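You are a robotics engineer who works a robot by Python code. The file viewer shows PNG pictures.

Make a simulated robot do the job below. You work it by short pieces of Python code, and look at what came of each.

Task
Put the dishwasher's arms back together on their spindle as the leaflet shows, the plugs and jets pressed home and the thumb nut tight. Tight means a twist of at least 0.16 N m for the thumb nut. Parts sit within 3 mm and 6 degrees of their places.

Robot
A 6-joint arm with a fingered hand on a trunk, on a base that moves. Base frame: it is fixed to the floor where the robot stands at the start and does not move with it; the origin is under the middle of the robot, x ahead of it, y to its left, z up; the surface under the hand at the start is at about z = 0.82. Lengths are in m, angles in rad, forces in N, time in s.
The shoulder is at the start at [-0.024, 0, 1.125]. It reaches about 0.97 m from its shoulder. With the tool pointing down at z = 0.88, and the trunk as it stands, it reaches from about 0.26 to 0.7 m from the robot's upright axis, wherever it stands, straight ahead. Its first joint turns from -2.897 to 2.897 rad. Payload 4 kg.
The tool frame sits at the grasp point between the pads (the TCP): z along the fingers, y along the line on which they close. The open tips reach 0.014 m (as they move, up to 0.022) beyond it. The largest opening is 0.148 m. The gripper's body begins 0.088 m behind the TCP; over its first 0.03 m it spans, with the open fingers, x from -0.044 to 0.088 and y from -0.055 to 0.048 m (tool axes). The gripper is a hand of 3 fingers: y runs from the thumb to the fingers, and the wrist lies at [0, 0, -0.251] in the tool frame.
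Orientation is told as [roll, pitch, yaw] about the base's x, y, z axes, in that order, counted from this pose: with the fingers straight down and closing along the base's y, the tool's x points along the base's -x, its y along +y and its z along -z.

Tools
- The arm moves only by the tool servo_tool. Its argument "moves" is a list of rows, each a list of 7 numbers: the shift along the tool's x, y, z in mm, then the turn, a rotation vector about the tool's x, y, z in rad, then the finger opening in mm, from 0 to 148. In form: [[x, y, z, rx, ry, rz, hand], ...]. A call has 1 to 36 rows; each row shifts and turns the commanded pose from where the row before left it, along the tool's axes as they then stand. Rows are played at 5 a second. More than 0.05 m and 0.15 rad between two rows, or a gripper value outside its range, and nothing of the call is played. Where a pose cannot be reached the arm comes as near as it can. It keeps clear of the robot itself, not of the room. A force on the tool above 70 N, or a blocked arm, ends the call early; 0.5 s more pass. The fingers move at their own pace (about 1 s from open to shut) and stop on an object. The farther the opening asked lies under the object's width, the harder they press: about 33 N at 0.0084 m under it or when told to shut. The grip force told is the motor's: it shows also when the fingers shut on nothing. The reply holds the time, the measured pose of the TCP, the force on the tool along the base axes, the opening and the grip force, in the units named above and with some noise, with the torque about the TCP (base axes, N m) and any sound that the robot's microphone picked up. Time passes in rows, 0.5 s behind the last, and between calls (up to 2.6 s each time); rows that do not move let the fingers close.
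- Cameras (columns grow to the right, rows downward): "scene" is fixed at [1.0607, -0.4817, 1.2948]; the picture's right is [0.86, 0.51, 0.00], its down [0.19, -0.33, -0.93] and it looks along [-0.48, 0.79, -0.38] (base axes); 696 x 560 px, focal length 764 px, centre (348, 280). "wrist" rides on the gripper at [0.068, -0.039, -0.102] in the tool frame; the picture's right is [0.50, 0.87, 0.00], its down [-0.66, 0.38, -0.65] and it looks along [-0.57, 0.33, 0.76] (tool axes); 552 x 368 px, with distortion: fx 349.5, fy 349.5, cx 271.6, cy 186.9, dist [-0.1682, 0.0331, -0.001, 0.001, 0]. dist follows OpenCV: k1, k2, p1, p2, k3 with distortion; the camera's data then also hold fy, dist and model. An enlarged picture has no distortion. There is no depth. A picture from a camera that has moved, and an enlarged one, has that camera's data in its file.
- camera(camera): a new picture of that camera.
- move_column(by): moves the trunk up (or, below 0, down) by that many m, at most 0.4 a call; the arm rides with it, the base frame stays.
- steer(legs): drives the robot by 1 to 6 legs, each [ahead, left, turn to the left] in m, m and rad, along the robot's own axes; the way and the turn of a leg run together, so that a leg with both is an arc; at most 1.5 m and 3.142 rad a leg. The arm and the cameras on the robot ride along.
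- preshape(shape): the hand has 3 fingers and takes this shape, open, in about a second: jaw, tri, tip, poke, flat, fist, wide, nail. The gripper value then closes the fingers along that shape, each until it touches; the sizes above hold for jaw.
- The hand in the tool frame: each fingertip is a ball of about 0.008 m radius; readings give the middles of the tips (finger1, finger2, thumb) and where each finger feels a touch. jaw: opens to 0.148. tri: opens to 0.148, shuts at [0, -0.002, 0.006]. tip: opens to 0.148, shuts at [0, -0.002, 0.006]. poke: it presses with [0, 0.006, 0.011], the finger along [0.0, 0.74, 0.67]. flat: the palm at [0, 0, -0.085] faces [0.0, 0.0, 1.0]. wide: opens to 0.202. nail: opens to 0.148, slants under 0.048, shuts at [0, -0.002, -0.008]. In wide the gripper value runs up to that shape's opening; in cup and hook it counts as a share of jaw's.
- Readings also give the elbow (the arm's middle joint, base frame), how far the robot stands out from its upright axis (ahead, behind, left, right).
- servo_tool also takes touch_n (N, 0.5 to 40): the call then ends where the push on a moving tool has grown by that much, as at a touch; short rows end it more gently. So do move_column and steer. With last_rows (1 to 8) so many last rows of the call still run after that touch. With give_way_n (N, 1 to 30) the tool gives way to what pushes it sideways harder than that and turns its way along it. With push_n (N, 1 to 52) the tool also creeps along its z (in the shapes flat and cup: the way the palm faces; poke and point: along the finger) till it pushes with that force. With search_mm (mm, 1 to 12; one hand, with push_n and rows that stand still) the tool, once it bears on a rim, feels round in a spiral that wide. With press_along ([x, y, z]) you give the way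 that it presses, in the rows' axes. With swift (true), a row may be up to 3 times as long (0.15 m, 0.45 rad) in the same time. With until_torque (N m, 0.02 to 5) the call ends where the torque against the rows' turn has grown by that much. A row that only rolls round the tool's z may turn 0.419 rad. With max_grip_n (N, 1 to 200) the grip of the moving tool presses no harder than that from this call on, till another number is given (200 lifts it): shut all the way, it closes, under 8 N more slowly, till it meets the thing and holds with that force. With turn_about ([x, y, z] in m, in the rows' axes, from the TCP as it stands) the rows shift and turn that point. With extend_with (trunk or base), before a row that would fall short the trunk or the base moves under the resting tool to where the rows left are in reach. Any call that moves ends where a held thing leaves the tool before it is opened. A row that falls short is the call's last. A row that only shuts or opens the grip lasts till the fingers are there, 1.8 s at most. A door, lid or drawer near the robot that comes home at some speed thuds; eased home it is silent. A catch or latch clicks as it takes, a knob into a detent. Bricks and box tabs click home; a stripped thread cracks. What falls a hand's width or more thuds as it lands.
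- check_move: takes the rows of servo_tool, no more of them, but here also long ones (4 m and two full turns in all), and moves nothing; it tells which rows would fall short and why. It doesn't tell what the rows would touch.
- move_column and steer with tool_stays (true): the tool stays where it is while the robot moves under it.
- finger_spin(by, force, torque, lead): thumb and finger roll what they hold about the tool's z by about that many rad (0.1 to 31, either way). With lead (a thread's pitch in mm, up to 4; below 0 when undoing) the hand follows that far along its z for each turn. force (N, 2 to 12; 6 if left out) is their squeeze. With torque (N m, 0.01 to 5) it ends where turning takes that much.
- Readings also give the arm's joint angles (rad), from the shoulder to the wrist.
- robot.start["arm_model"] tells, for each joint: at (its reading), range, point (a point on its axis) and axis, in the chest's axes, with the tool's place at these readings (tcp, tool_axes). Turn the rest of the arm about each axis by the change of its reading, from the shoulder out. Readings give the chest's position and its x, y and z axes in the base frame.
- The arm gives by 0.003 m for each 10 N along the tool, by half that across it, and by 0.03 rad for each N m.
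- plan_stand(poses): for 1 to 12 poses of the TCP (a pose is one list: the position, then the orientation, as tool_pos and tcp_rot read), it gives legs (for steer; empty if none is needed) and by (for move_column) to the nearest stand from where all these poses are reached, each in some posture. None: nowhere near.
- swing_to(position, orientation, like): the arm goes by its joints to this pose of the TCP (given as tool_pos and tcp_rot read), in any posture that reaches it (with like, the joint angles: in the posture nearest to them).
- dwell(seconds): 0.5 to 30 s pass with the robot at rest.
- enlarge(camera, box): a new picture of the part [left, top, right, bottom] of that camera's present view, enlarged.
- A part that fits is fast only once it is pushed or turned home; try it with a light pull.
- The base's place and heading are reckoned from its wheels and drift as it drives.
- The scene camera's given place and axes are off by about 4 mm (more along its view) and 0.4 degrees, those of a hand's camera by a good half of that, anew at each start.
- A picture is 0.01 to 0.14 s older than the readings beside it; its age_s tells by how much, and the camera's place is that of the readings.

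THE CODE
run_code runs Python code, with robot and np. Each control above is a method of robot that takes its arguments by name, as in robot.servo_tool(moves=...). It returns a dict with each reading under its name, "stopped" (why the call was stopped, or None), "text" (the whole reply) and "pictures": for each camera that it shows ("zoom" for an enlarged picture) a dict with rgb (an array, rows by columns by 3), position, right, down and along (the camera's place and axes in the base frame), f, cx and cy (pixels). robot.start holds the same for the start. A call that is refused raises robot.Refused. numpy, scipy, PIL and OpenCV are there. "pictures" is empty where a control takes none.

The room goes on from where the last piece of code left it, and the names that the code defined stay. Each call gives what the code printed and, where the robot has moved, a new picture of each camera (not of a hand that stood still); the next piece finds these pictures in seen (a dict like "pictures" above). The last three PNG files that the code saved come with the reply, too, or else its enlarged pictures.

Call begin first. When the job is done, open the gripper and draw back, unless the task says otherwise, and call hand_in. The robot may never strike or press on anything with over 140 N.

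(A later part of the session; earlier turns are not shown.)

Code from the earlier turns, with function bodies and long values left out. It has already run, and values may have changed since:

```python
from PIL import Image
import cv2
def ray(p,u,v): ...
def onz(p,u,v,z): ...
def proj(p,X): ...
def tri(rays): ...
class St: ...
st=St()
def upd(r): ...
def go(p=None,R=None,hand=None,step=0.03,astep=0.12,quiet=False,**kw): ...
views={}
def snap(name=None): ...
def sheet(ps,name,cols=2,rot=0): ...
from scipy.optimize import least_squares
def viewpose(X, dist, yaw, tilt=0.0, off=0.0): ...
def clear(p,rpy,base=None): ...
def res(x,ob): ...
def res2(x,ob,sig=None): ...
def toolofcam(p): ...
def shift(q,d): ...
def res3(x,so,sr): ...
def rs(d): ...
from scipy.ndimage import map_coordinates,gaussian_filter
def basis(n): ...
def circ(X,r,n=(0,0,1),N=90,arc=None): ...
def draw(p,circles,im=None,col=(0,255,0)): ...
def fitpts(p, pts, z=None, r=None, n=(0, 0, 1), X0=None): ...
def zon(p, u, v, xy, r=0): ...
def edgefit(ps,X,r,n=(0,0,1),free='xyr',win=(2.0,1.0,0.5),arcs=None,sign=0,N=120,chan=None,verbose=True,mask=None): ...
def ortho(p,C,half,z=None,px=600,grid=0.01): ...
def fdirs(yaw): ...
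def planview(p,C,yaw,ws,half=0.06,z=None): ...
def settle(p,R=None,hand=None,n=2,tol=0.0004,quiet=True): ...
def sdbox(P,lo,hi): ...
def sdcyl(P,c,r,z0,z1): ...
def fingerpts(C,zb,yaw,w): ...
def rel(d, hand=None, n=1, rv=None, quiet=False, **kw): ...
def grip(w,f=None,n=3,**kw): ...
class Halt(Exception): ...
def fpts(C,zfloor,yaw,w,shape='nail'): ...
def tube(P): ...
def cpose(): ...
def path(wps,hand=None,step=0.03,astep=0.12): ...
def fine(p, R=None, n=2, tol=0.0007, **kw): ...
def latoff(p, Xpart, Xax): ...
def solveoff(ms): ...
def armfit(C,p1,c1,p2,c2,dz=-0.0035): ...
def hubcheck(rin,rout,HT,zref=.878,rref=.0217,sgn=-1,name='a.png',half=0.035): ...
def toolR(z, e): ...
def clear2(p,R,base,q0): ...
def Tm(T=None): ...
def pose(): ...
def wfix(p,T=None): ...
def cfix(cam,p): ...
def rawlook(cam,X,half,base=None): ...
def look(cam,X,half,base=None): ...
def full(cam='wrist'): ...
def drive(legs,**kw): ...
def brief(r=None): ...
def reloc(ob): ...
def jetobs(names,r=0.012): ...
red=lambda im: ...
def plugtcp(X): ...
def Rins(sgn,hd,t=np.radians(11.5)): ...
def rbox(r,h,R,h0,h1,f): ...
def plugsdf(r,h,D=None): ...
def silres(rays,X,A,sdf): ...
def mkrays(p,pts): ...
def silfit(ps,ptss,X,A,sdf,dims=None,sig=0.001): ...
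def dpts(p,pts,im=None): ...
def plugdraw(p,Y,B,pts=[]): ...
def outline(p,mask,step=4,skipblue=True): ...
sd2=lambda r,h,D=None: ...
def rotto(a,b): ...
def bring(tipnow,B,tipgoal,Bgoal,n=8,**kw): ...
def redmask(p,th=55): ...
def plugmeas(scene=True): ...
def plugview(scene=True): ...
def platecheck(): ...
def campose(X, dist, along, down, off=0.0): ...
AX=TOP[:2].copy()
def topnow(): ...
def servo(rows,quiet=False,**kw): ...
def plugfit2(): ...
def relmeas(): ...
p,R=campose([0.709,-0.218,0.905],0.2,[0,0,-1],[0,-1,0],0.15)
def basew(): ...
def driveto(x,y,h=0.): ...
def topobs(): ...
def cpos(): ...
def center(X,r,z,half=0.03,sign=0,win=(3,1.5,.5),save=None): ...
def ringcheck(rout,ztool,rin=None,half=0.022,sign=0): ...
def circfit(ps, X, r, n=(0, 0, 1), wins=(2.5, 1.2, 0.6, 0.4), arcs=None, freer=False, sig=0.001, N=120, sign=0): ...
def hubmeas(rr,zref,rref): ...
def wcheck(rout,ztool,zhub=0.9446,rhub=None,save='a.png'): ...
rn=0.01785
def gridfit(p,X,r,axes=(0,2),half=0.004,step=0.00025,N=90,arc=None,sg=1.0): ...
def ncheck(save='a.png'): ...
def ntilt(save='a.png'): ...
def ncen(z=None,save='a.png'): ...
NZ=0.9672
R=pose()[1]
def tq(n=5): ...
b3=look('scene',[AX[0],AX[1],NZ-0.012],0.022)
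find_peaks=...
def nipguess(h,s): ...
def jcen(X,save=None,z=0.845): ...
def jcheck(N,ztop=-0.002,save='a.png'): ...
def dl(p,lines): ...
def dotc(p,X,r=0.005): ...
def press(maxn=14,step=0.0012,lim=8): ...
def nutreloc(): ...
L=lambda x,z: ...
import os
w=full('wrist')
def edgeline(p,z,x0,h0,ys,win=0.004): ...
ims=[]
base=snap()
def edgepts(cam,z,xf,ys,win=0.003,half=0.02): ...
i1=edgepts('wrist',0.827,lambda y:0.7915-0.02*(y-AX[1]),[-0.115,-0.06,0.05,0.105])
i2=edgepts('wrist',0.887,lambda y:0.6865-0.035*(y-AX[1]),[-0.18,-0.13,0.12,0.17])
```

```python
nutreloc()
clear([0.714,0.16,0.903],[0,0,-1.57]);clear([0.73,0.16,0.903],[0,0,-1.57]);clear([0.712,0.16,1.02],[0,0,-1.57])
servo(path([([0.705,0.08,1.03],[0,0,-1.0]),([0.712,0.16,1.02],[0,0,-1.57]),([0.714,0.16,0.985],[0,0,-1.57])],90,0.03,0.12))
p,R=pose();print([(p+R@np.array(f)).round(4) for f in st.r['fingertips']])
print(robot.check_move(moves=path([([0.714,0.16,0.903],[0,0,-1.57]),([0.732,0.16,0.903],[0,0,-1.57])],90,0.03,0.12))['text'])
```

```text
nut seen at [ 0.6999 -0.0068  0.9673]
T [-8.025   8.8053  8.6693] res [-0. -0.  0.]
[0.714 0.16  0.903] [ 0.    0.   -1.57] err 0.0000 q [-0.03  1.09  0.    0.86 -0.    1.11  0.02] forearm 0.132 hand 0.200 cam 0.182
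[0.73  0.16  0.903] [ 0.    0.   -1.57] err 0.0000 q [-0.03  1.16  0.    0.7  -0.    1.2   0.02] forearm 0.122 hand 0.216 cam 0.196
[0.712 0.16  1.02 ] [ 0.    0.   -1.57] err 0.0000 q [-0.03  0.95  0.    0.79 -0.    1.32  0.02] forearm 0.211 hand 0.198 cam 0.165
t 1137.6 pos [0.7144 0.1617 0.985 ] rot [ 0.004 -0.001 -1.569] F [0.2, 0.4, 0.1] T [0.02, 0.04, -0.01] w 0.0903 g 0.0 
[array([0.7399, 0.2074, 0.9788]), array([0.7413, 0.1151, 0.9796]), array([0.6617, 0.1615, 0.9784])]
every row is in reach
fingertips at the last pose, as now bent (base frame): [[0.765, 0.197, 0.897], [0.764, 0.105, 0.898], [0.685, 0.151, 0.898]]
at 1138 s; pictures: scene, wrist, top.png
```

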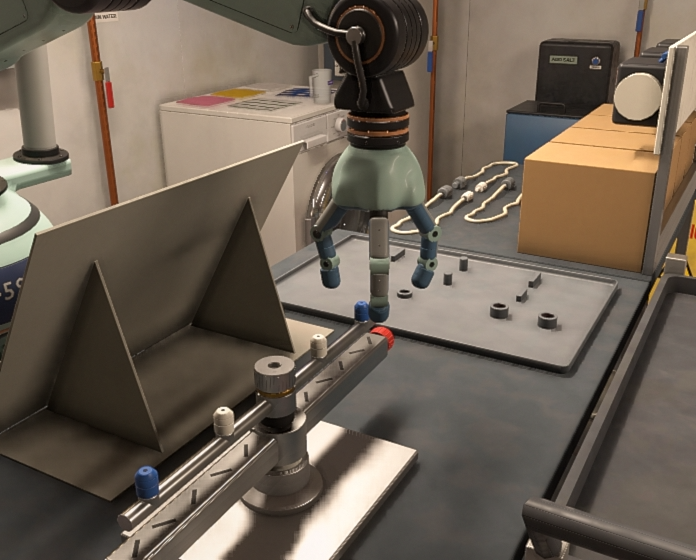

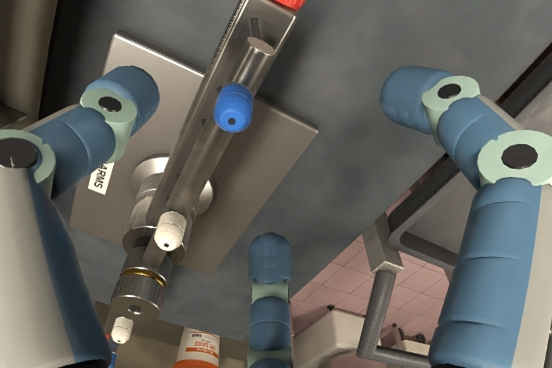

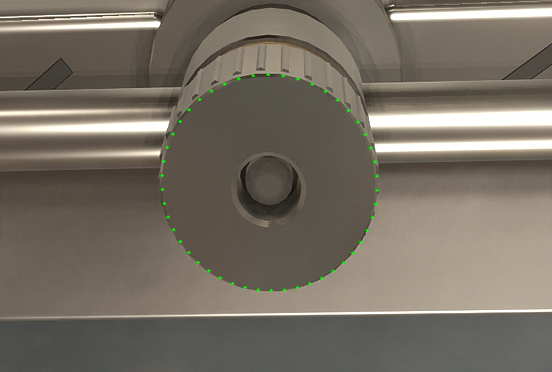

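```python
CW=np.array([0.708,-0.15,0.9095])
def wimg():
    q=look('scene',CW,0.025);im,f,k=ortho(q,CW,0.016,z=0.9095,px=320,grid=None);return im
W0=wimg()
def wshift():
    im=wimg();g0=cv2.cvtColor(W0,cv2.COLOR_RGB2GRAY).astype(np.float32);g=cv2.cvtColor(im,cv2.COLOR_RGB2GRAY).astype(np.float32)
    hp=lambda g:gaussian_filter(g,1.5)-gaussian_filter(g,10)
    m=cv2.matchTemplate(hp(g),hp(g0)[20:300,70:260],cv2.TM_CCOEFF_NORMED);j,i=np.unravel_index(m.argmax(),m.shape)
    return (i-70)*0.1,-(j-20)*0.1,float(m.max()),im
rel([0,0,-0.05],n=5,touch_n=2)
rel([0,0,0.903-pose()[0][2]],n=8,touch_n=2)
s=wshift();print(s[:3])
tp=cpos()[0]
a=look('wrist',[0.68,0.16,0.90],0.04)
Image.fromarray(np.hstack([W0,s[3]])).save('b.png');sheet([a],'a.png',1)
```

```text
t 1140.0 pos [0.7144 0.1617 0.9357] rot [ 0.004 -0.001 -1.569] F [0.2, -0.6, -0.1] T [-0.02, -0.02, 0.01] w 0.0903 g 0.0 
t 1141.9 pos [0.7139 0.1602 0.9024] rot [ 0.002 -0.001 -1.569] F [-0.2, 0.2, -0.1] T [0.03, -0.03, 0.02] w 0.0903 g 0.0 
(np.float64(0.0), np.float64(0.0), 0.9916243553161621)
at 1142 s; pictures: scene, wrist, b.png, a.png
```

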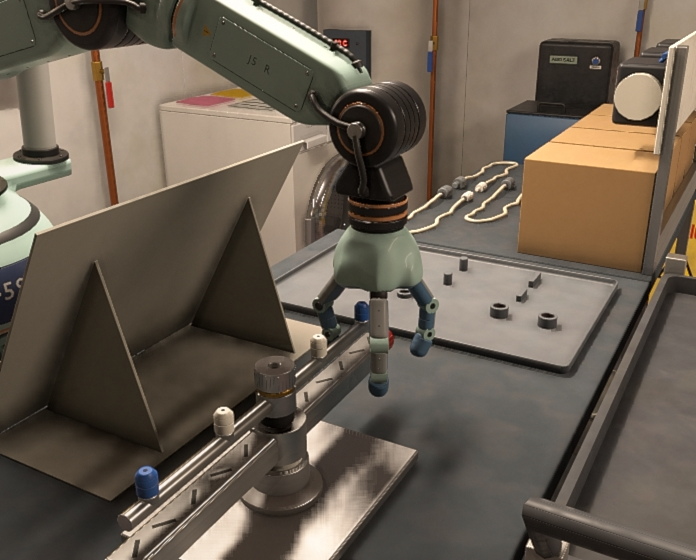

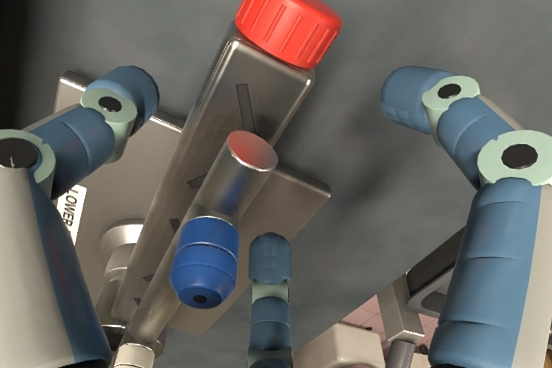

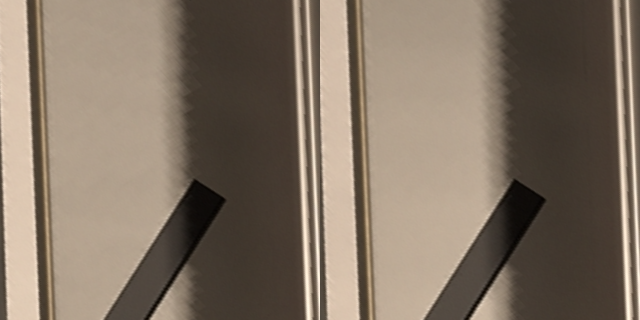

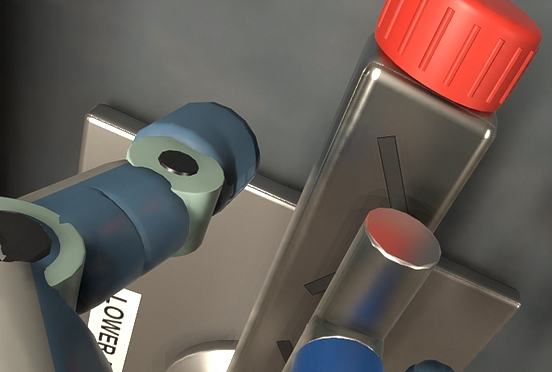

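```python
def wshift():
    im=wimg();g0=W0.astype(np.float32).mean(2);g=im.astype(np.float32).mean(2)
    hp=lambda g:gaussian_filter(g,1.5)-gaussian_filter(g,8)
    m=cv2.matchTemplate(hp(g)[20:300,215:],hp(g0)[20:300,270:316],cv2.TM_CCOEFF_NORMED)[0]
    return (m.argmax()+215-270)*0.1,float(m.max()),im
rel([0.005,0,0],n=5,touch_n=1.5)
for i in range(20):
    r=rel([0.0006,0,0],n=2,quiet=True);s=wshift()
    print(i,pose()[0],r['wrist_force'],r.get('touch'),s[:2])
    if s[0]<=-1.4 or np.linalg.norm(r['wrist_force'])>5: break
Image.fromarray(np.hstack([W0,s[2]])).save('b.png')
```

```text
t 1143.1 pos [0.7182 0.1603 0.9023] rot [ 0.002 -0.001 -1.569] F [-0.1, 0.5, -0.3] T [0.0, 0.0, 0.0] w 0.0903 g 0.1 
0 [0.7183 0.1603 0.9023] [-0.7, -0.4, -0.7] None (np.float64(0.0), 0.9999164938926697)
1 [0.7216 0.16   0.9016] [-0.2, 0.6, -0.5] None (np.float64(0.0), 0.9999198317527771)
2 [0.723  0.1602 0.9018] [0.9, 0.3, 0.4] None (np.float64(0.0), 0.9999233484268188)
3 [0.7231 0.1602 0.902 ] [0.6, -0.9, 1.0] None (np.float64(0.0), 0.9999134540557861)
4 [0.7231 0.1607 0.9027] [0.4, 0.3, 0.7] None (np.float64(0.0), 0.9999227523803711)
5 [0.723  0.1607 0.9026] [0.5, 0.3, 0.6] None (np.float64(0.0), 0.9999262094497681)
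6 [0.7245 0.1614 0.9027] [0.4, -0.5, 0.8] None (np.float64(0.0), 0.9999096989631653)
7 [0.7244 0.1599 0.9033] [-0.6, -0.5, 0.1] None (np.float64(0.0), 0.9999170303344727)
8 [0.7245 0.1599 0.9034] [-0.6, -0.1, 0.2] None (np.float64(0.0), 0.9999173879623413)
9 [0.7257 0.1615 0.902 ] [-0.4, 0.0, -0.9] None (np.float64(0.0), 0.9867659211158752)
10 [0.7257 0.1614 0.902 ] [0.6, -0.8, -0.4] None (np.float64(-0.1), 0.9820758700370789)
11 [0.726  0.1613 0.9032] [-0.4, -0.2, 0.3] None (np.float64(-0.7000000000000001), 0.9522116184234619)
12 [0.7261 0.1613 0.9035] [-1.3, 0.5, 0.0] None (np.float64(-0.7000000000000001), 0.9695751070976257)
13 [0.7261 0.1613 0.9036] [-0.6, 0.4, 0.0] None (np.float64(-0.8), 0.9671555757522583)
14 [0.7273 0.1615 0.9033] [0.1, 0.6, -0.5] None (np.float64(-1.3), 0.9266630411148071)
15 [0.7285 0.1617 0.9029] [0.1, 0.2, 0.2] None (np.float64(-2.2), 0.8266768455505371)
at 1153 s; pictures: scene, wrist, b.png
```

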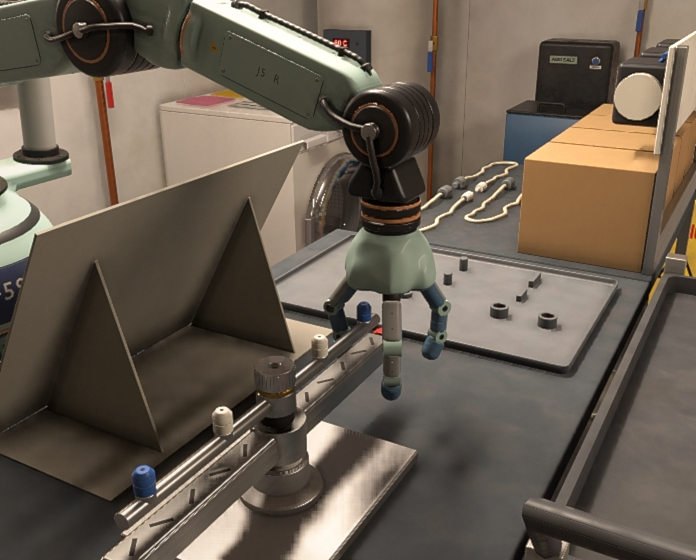

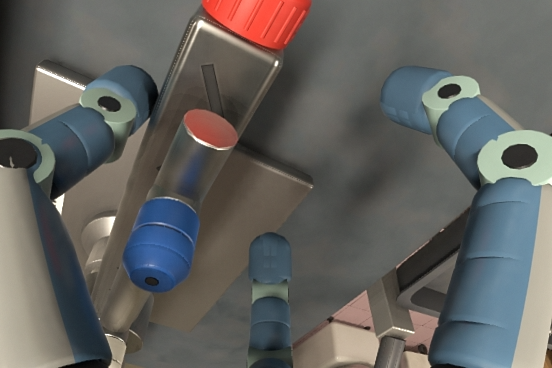

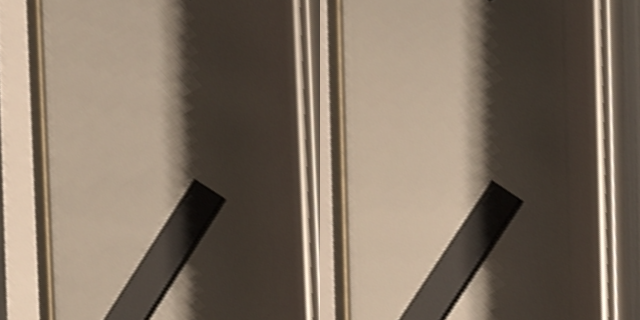

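```python
rel([-0.014,0,0],n=4)
rel([0,0,0.11],n=6,touch_n=3)
servo(path([([0.70,0.10,1.05],[0,0,-1.0]),([0.675,0.0,1.09],[0,0,-0.52])],30,0.03,0.12))
upd(robot.dwell(seconds=1))
base=snap()
i1=edgepts('wrist',0.827,lambda y:0.7925-0.02*(y-AX[1]),[-0.115,-0.06,0.05,0.105])
i2=edgepts('wrist',0.887,lambda y:0.6865-0.02*(y-AX[1]),[-0.18,-0.13,0.12,0.17])
P=[];Pw=[]
for s in (0.165,0.075,-0.075,-0.165):
    G=nipguess(0.015,s)+[0,0,0.011]
    a=look('wrist',G,0.02,base);b=look('scene',G,0.014)
    X,e=tri([ray(a,*dotc(a,G,0.007)),ray(b,*dotc(b,G,0.006))]);P.append(X);Pw.append(onz(a,*dotc(a,G,0.007),0.9627));print(s,X,e)
print('rinse heading',np.arctan2(-(Pw[0]-Pw[3])[0],(Pw[0]-Pw[3])[1]),'tilt',(P[0]-P[3])[2]/0.33)
w=full('wrist');im,f,k=ortho(w,[AX[0],AX[1],0.9095],0.23,z=0.9095,px=1300,grid=0.02)
Image.fromarray(np.rot90(im[:,390:910],-1)).save('a.png')
sheet([look('scene',[AX[0],AX[1],0.91],0.05),look('scene',[AX[0],AX[1],0.878],0.022),look('scene',[AX[0],AX[1],0.94],0.025),look('scene',[0.697,0.2,0.9],0.025)],'b.png',2)
pl=[look('wrist',[AX[0]-0.02*s,AX[1]+s,0.898],0.03,base) for s in (-0.198,0.198)]
sheet(pl,'c.png',2)
```

```text
t 1154.0 pos [0.7145 0.1601 0.9036] rot [ 0.004 -0.001 -1.569] F [0.0, 0.1, 0.3] T [-0.01, -0.02, 0.0] w 0.0908 g 0.0 
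t 1158.9 pos [0.7158 0.1628 1.0138] rot [ 0.004 -0.001 -1.569] F [0.0, 0.2, -0.4] T [0.0, -0.03, -0.01] w 0.0908 g 0.2 
t 1161.3 pos [ 0.6744 -0.0019  1.0896] rot [-0.003  0.    -0.522] F [0.5, -0.8, 0.2] T [-0.03, -0.02, -0.02] w 0.0291 g 0.0 
wrist x at axis 0.7904 heading 0.0195 res mm [ 0.01  0.44 -1.36  0.91]
wrist x at axis 0.6872 heading 0.0193 res mm [-0.02  0.02  0.01 -0.01]
0.165 [0.699  0.1587 0.9642] [0.98, 0.98]
0.075 [0.7004 0.0695 0.9635] [0.9, 0.9]
-0.075 [ 0.7031 -0.0802  0.9627] [0.37, 0.37]
-0.165 [ 0.7045 -0.1703  0.9625] [0.1, 0.1]
rinse heading 0.012037666701338356 tilt 0.005005410375577305
at 1162 s; pictures: scene, wrist, a.png, b.png, c.png
```

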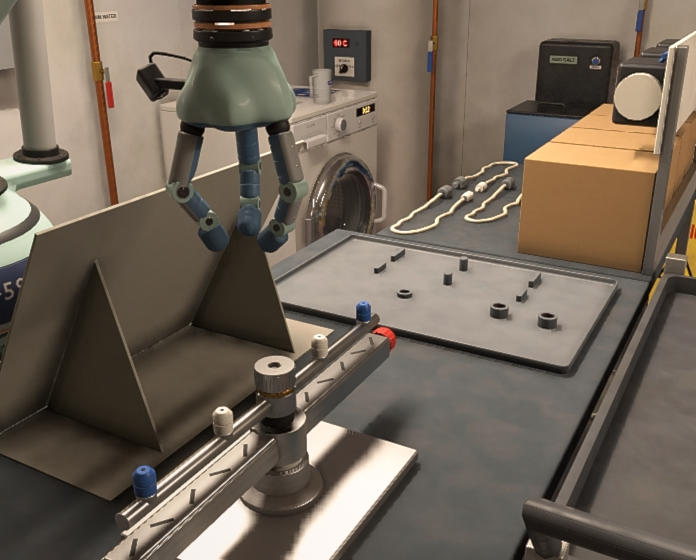

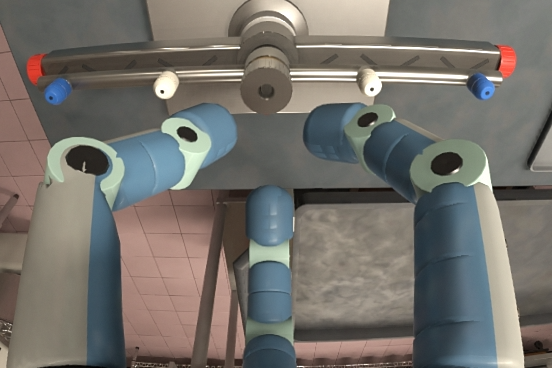

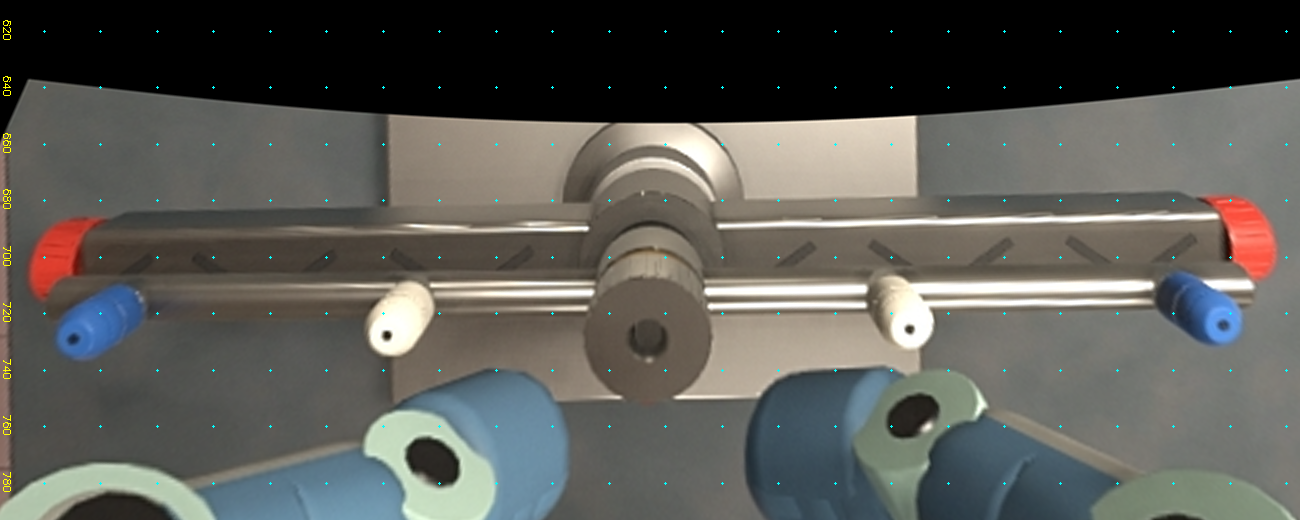

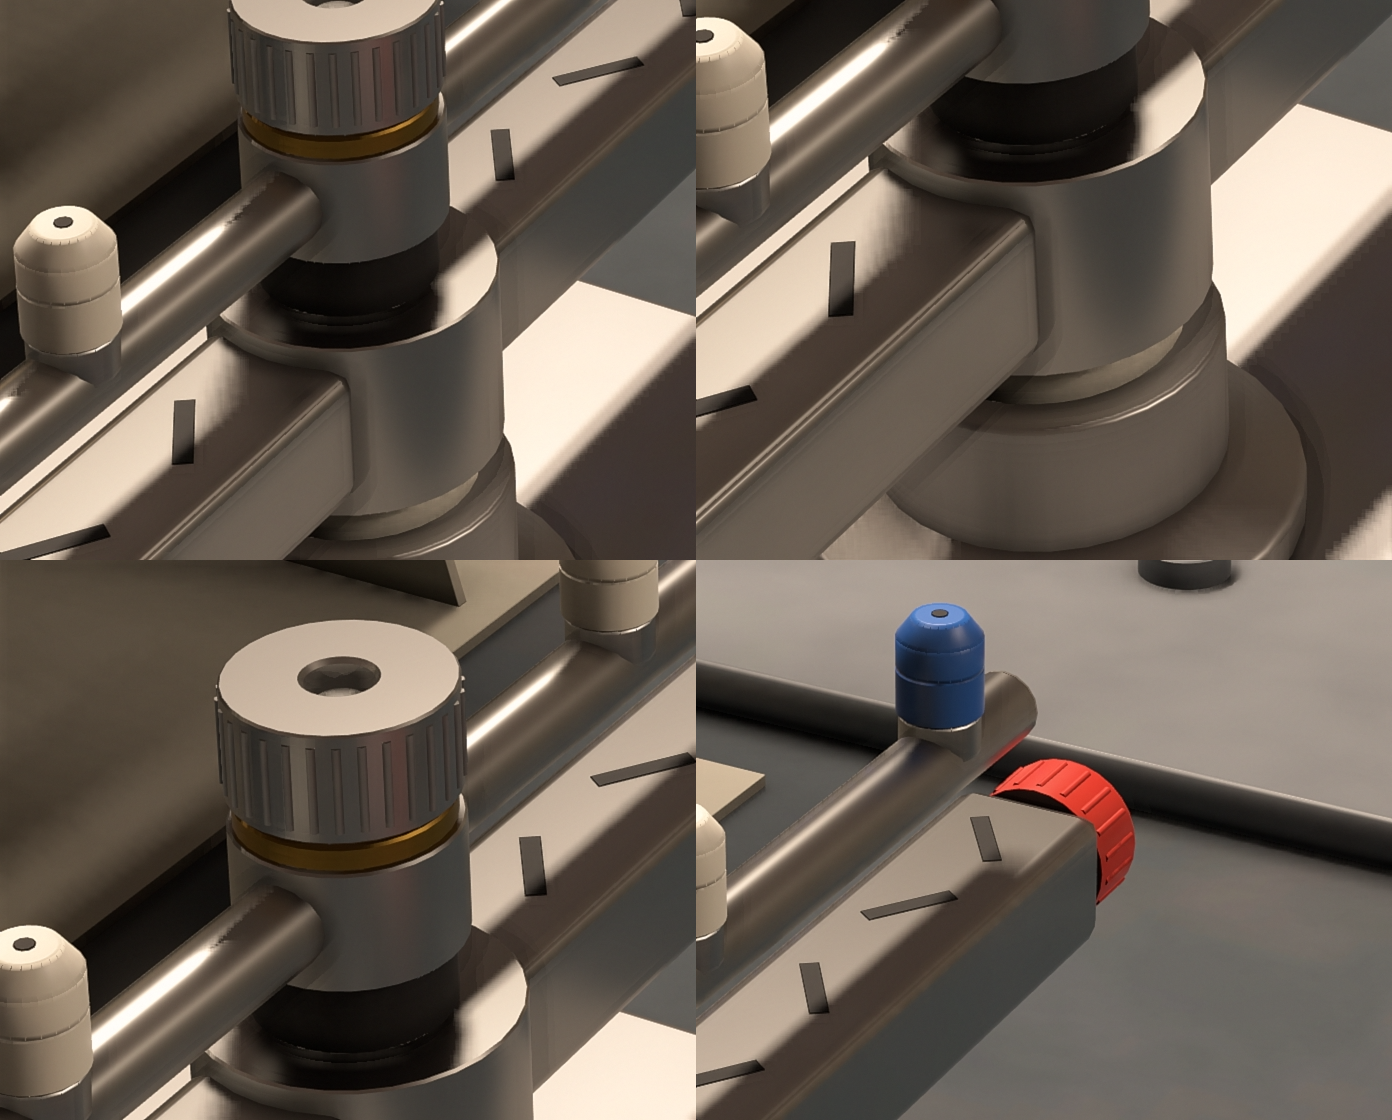

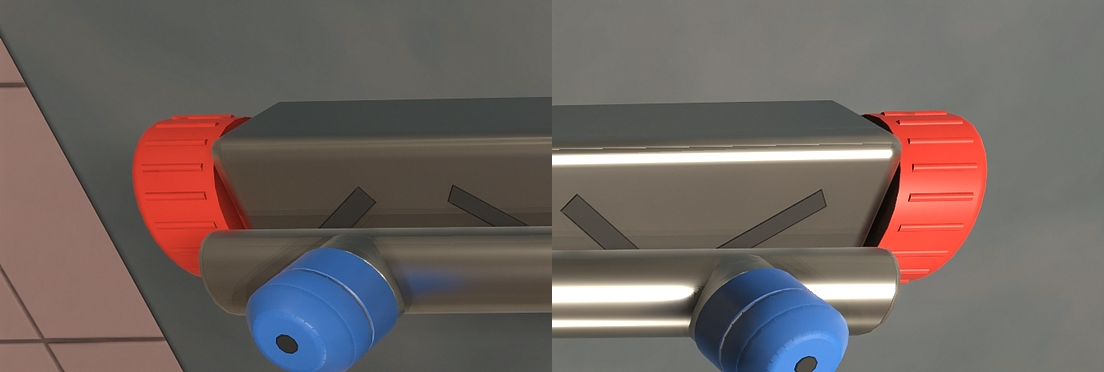

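```python
q=look('scene',[AX[0],AX[1],NZ-0.012],0.022)
for p_ in (b3,q):
    g=p_['rgb'][300:330,300:420].astype(float).mean((0,2));g=g-gaussian_filter(g,6);print(find_peaks(-g,prominence=6)[0]+300)
print('spindle axis now',gridfit(q,np.r_[AX,NZ],rn-0.0002))
print(list(views.keys()))
fs=sorted([f for f in os.listdir('pics') if f.endswith('.png')],key=lambda f:int(f.split('_')[0]) if f.split('_')[0].isdigit() else 0)[:60]
print(fs)
th=[]
for f in fs[:48]:
    im=Image.open('pics/'+f).convert('RGB').resize((200,150));im=np.array(im);cv2.putText(im,f,(2,12),0,0.4,(255,255,0),1);th.append(im)
th+= [np.zeros_like(th[0])]*(-len(th)%6)
Image.fromarray(np.vstack([np.hstack(th[i:i+6]) for i in range(0,len(th),6)])).save('a.png')
```

```text
[321 339 347 365 373 390 398 414]
[321 339 347 365 373 390 398 414]
spindle axis now [ 0.7009 -0.0055  0.9674]
['right', 'back', 'left', 'left2', 'left3', 'r2', 'r3', 't1', 'c1', 'c2', 'c3', 'c4', 'c5', 'c6', 'c7']
['000_scene.png', '000_wrist.png', '001_scene.png', '001_wrist.png', '002_zoom.png', '003_zoom.png', '004_zoom.png', '005_zoom.png', '006_zoom.png', '007_zoom.png', '008_zoom.png', '009_zoom.png', '010_zoom.png', '011_zoom.png', '013_scene.png', '013_wrist.png', '014_zoom.png', '015_zoom.png', '016_zoom.png', '017_zoom.png', '018_zoom.png', '019_zoom.png', '020_zoom.png', '021_zoom.png', '022_zoom.png', '028_scene.png', '028_wrist.png', '030_wrist.png', '032_wrist.png', '035_wrist.png', '037_wrist.png', '038_wrist.png', '038_scene.png', '040_wrist.png', '046_scene.png', '046_wrist.png', '048_wrist.png', '050_wrist.png', '051_scene.png', '051_wrist.png', '054_scene.png', '054_wrist.png', '055_wrist.png', '056_wrist.png', '057_wrist.png', '058_wrist.png', '066_wrist.png', '066_scene.png', '067_wrist.png', '068_zoom.png', '069_zoom.png',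 '070_zoom.png', '071_zoom.png', '072_zoom.png', '073_zoom.png', '074_zoom.png', '075_zoom.png', '076_wrist.png', '077_zoom.png', '078_wrist.png']
at 1162 s; pictures: a.png
```

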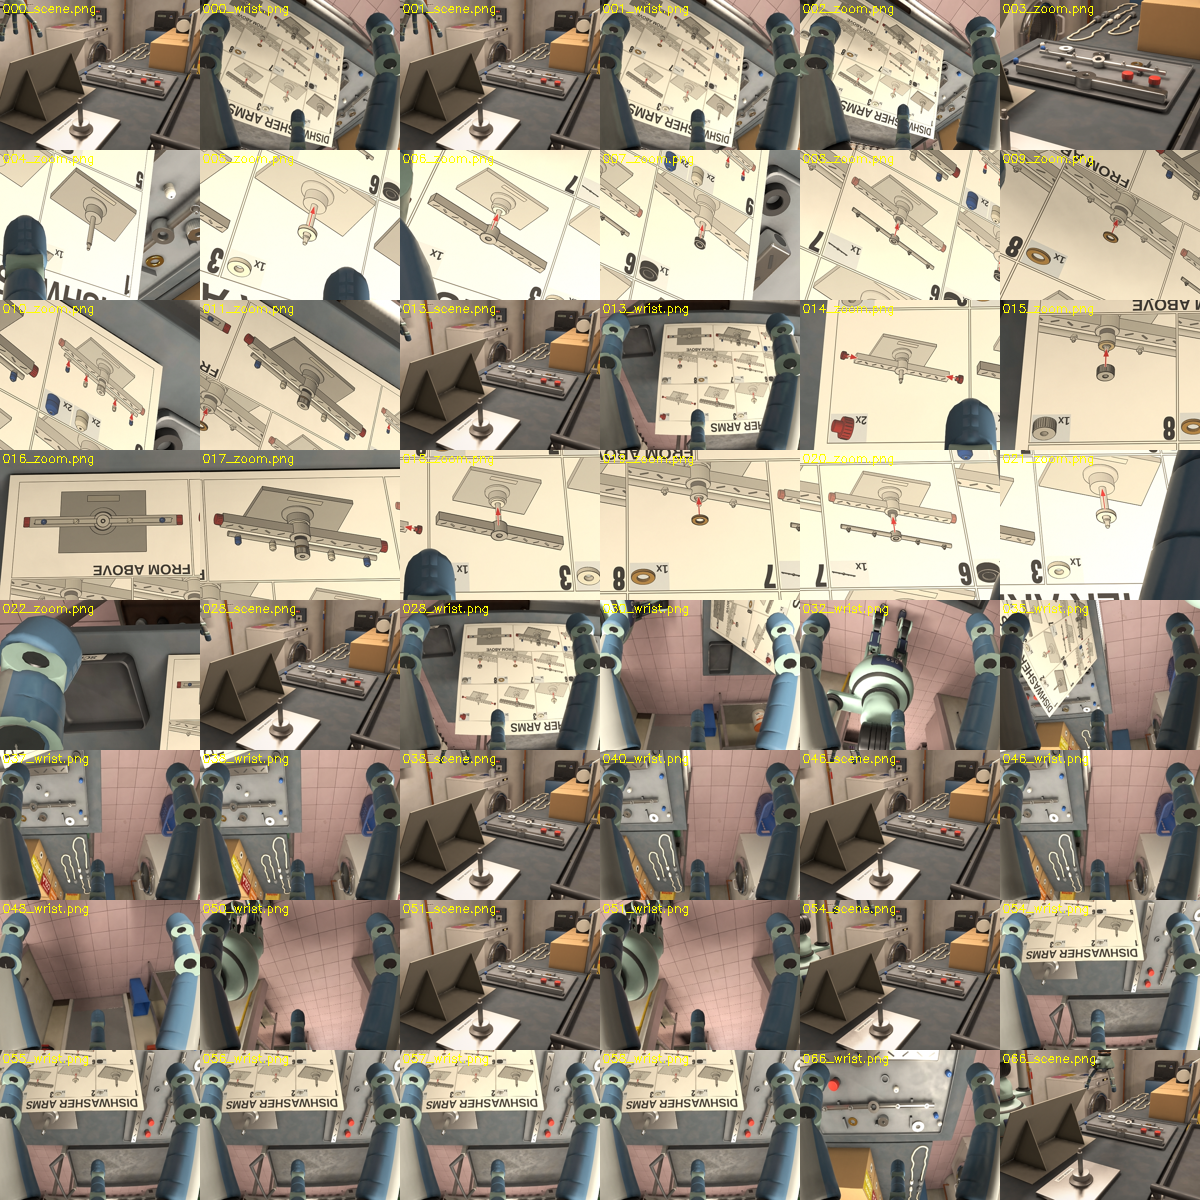

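```python
ims=[np.array(Image.open('pics/'+f).convert('RGB').rotate(180)) for f in ('016_zoom.png','017_zoom.png','010_zoom.png','015_zoom.png')]
h=min(i.shape[0] for i in ims);wd=min(i.shape[1] for i in ims)
ims=[i[:h,:wd] for i in ims]
Image.fromarray(np.vstack([np.hstack(ims[:2]),np.hstack(ims[2:])])).save('a.png')
for p_ in ([0.66,0.03,1.16],[0.62,0.08,1.22],[0.55,0.12,1.27]): clear(p_,[0,0,-0.52])
rows=path([([0.665,0.03,1.14],[0,0,-0.52]),([0.64,0.08,1.19],[0,0,-0.52]),([0.58,0.12,1.25],[0,0,-0.52])],148,0.03,0.12)
print(robot.check_move(moves=rows)['text'])
```

```text
[0.66 0.03 1.16] [ 0.    0.   -0.52] err 0.0000 q [ 0.18  0.72  0.    0.83  0.01  1.51 -1.24] forearm 0.317 hand 0.162 cam 0.188
[0.62 0.08 1.22] [ 0.    0.   -0.52] err 0.0000 q [ 0.11  0.54  0.    0.97  0.01  1.54 -1.17] forearm 0.375 hand 0.170 cam 0.237
[0.55 0.12 1.27] [ 0.    0.   -0.52] err 0.0000 q [ 0.04  0.3   0.    1.21  0.    1.54 -1.1 ] forearm 0.431 hand 0.187 cam 0.289
every row is in reach
fingertips at the last pose, as now bent (base frame): [[0.575, 0.131, 1.243], [0.609, 0.11, 1.243], [0.574, 0.091, 1.243]]
at 1162 s; pictures: scene, wrist, a.png
```

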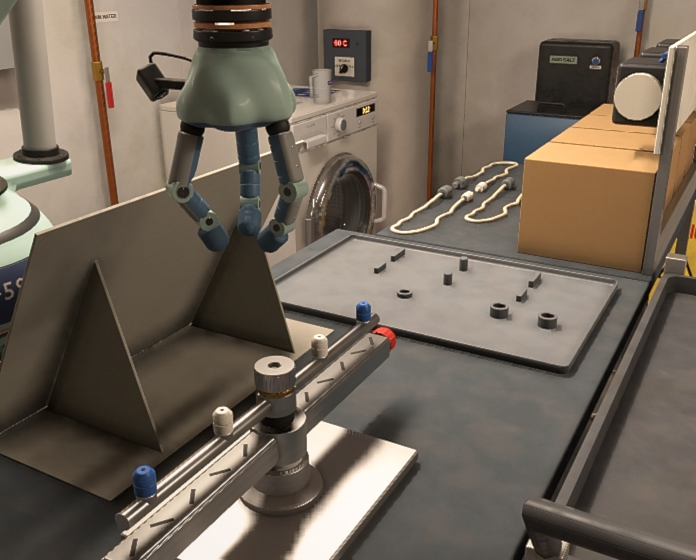

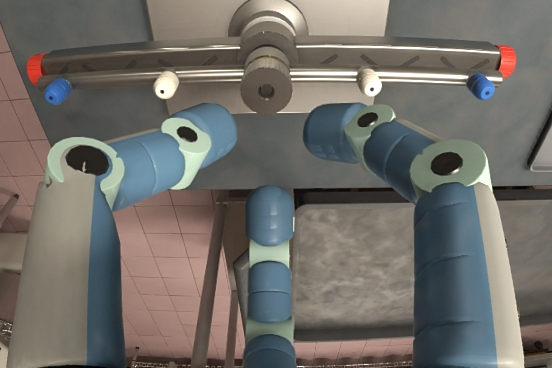

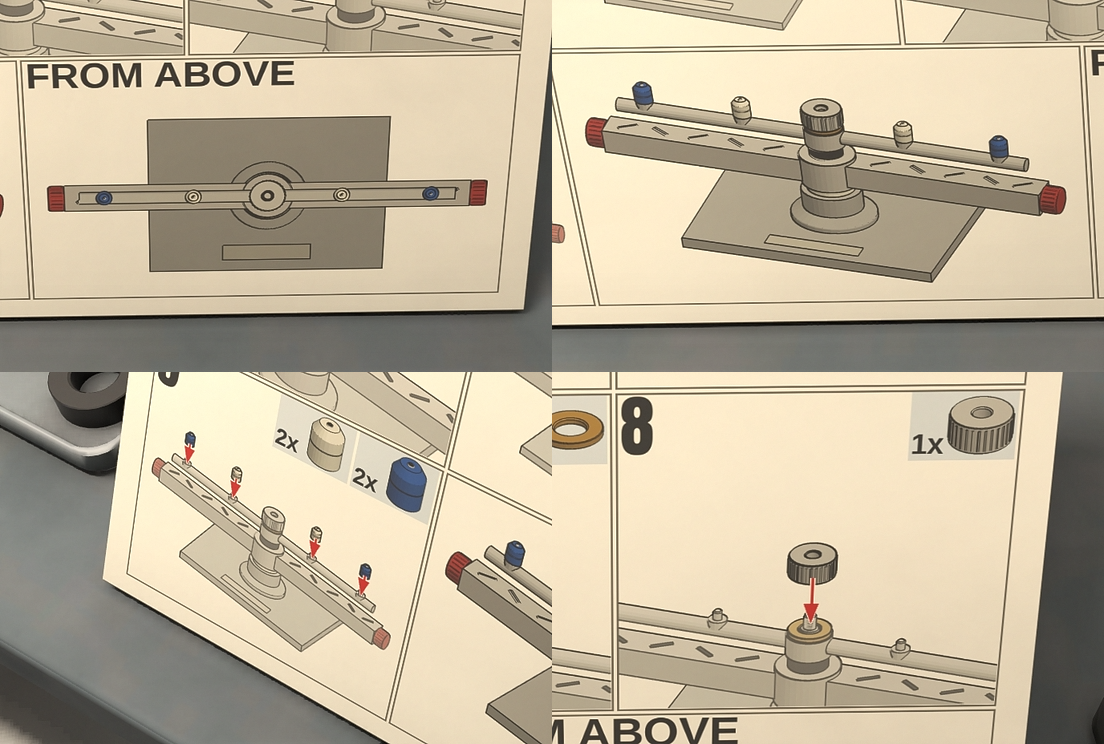

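```python
servo(rows)
upd(robot.dwell(seconds=4));brief()
for s in (0.165,0.075,-0.075,-0.165):
    G=nipguess(0.015,s)+[0,0,0.011];b=look('scene',G,0.014);print(s,onz(b,*dotc(b,G,0.006),0.9627))
sheet([look('scene',[AX[0],AX[1],0.92],0.19)],'a.png',1)
```

```text
t 1164.6 pos [0.5791 0.1181 1.2496] rot [-0.003 -0.002 -0.523] F [-0.8, -0.1, 0.1] T [-0.01, 0.01, 0.01] w 0.1472 g 0.0 
t 1168.6 pos [0.5796 0.1178 1.2493] rot [-0.003  0.    -0.523] F [0.0, 0.07, 0.05] T [0.02, 0.01, 0.02] w 0.1472 g 0.1 
0.165 [0.6976 0.1598 0.9627]
0.075 [0.6995 0.0695 0.9627]
-0.075 [ 0.7028 -0.0806  0.9627]
-0.165 [ 0.7048 -0.1704  0.9627]
at 1169 s; pictures: scene, wrist, a.png
```

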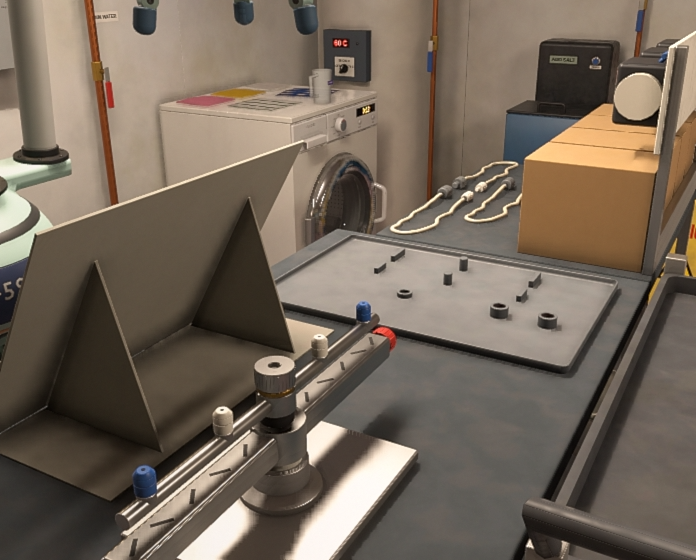

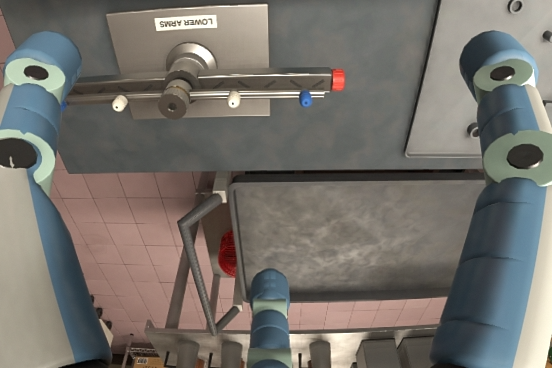

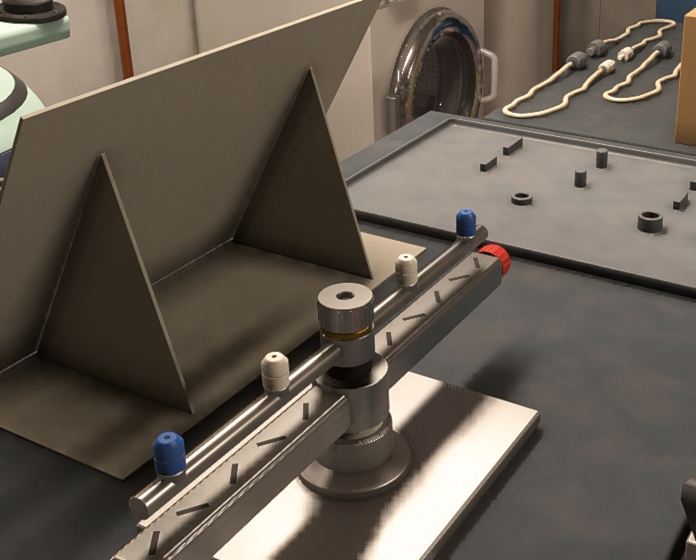

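Request:
hand_in()

```text
Handed in.
```

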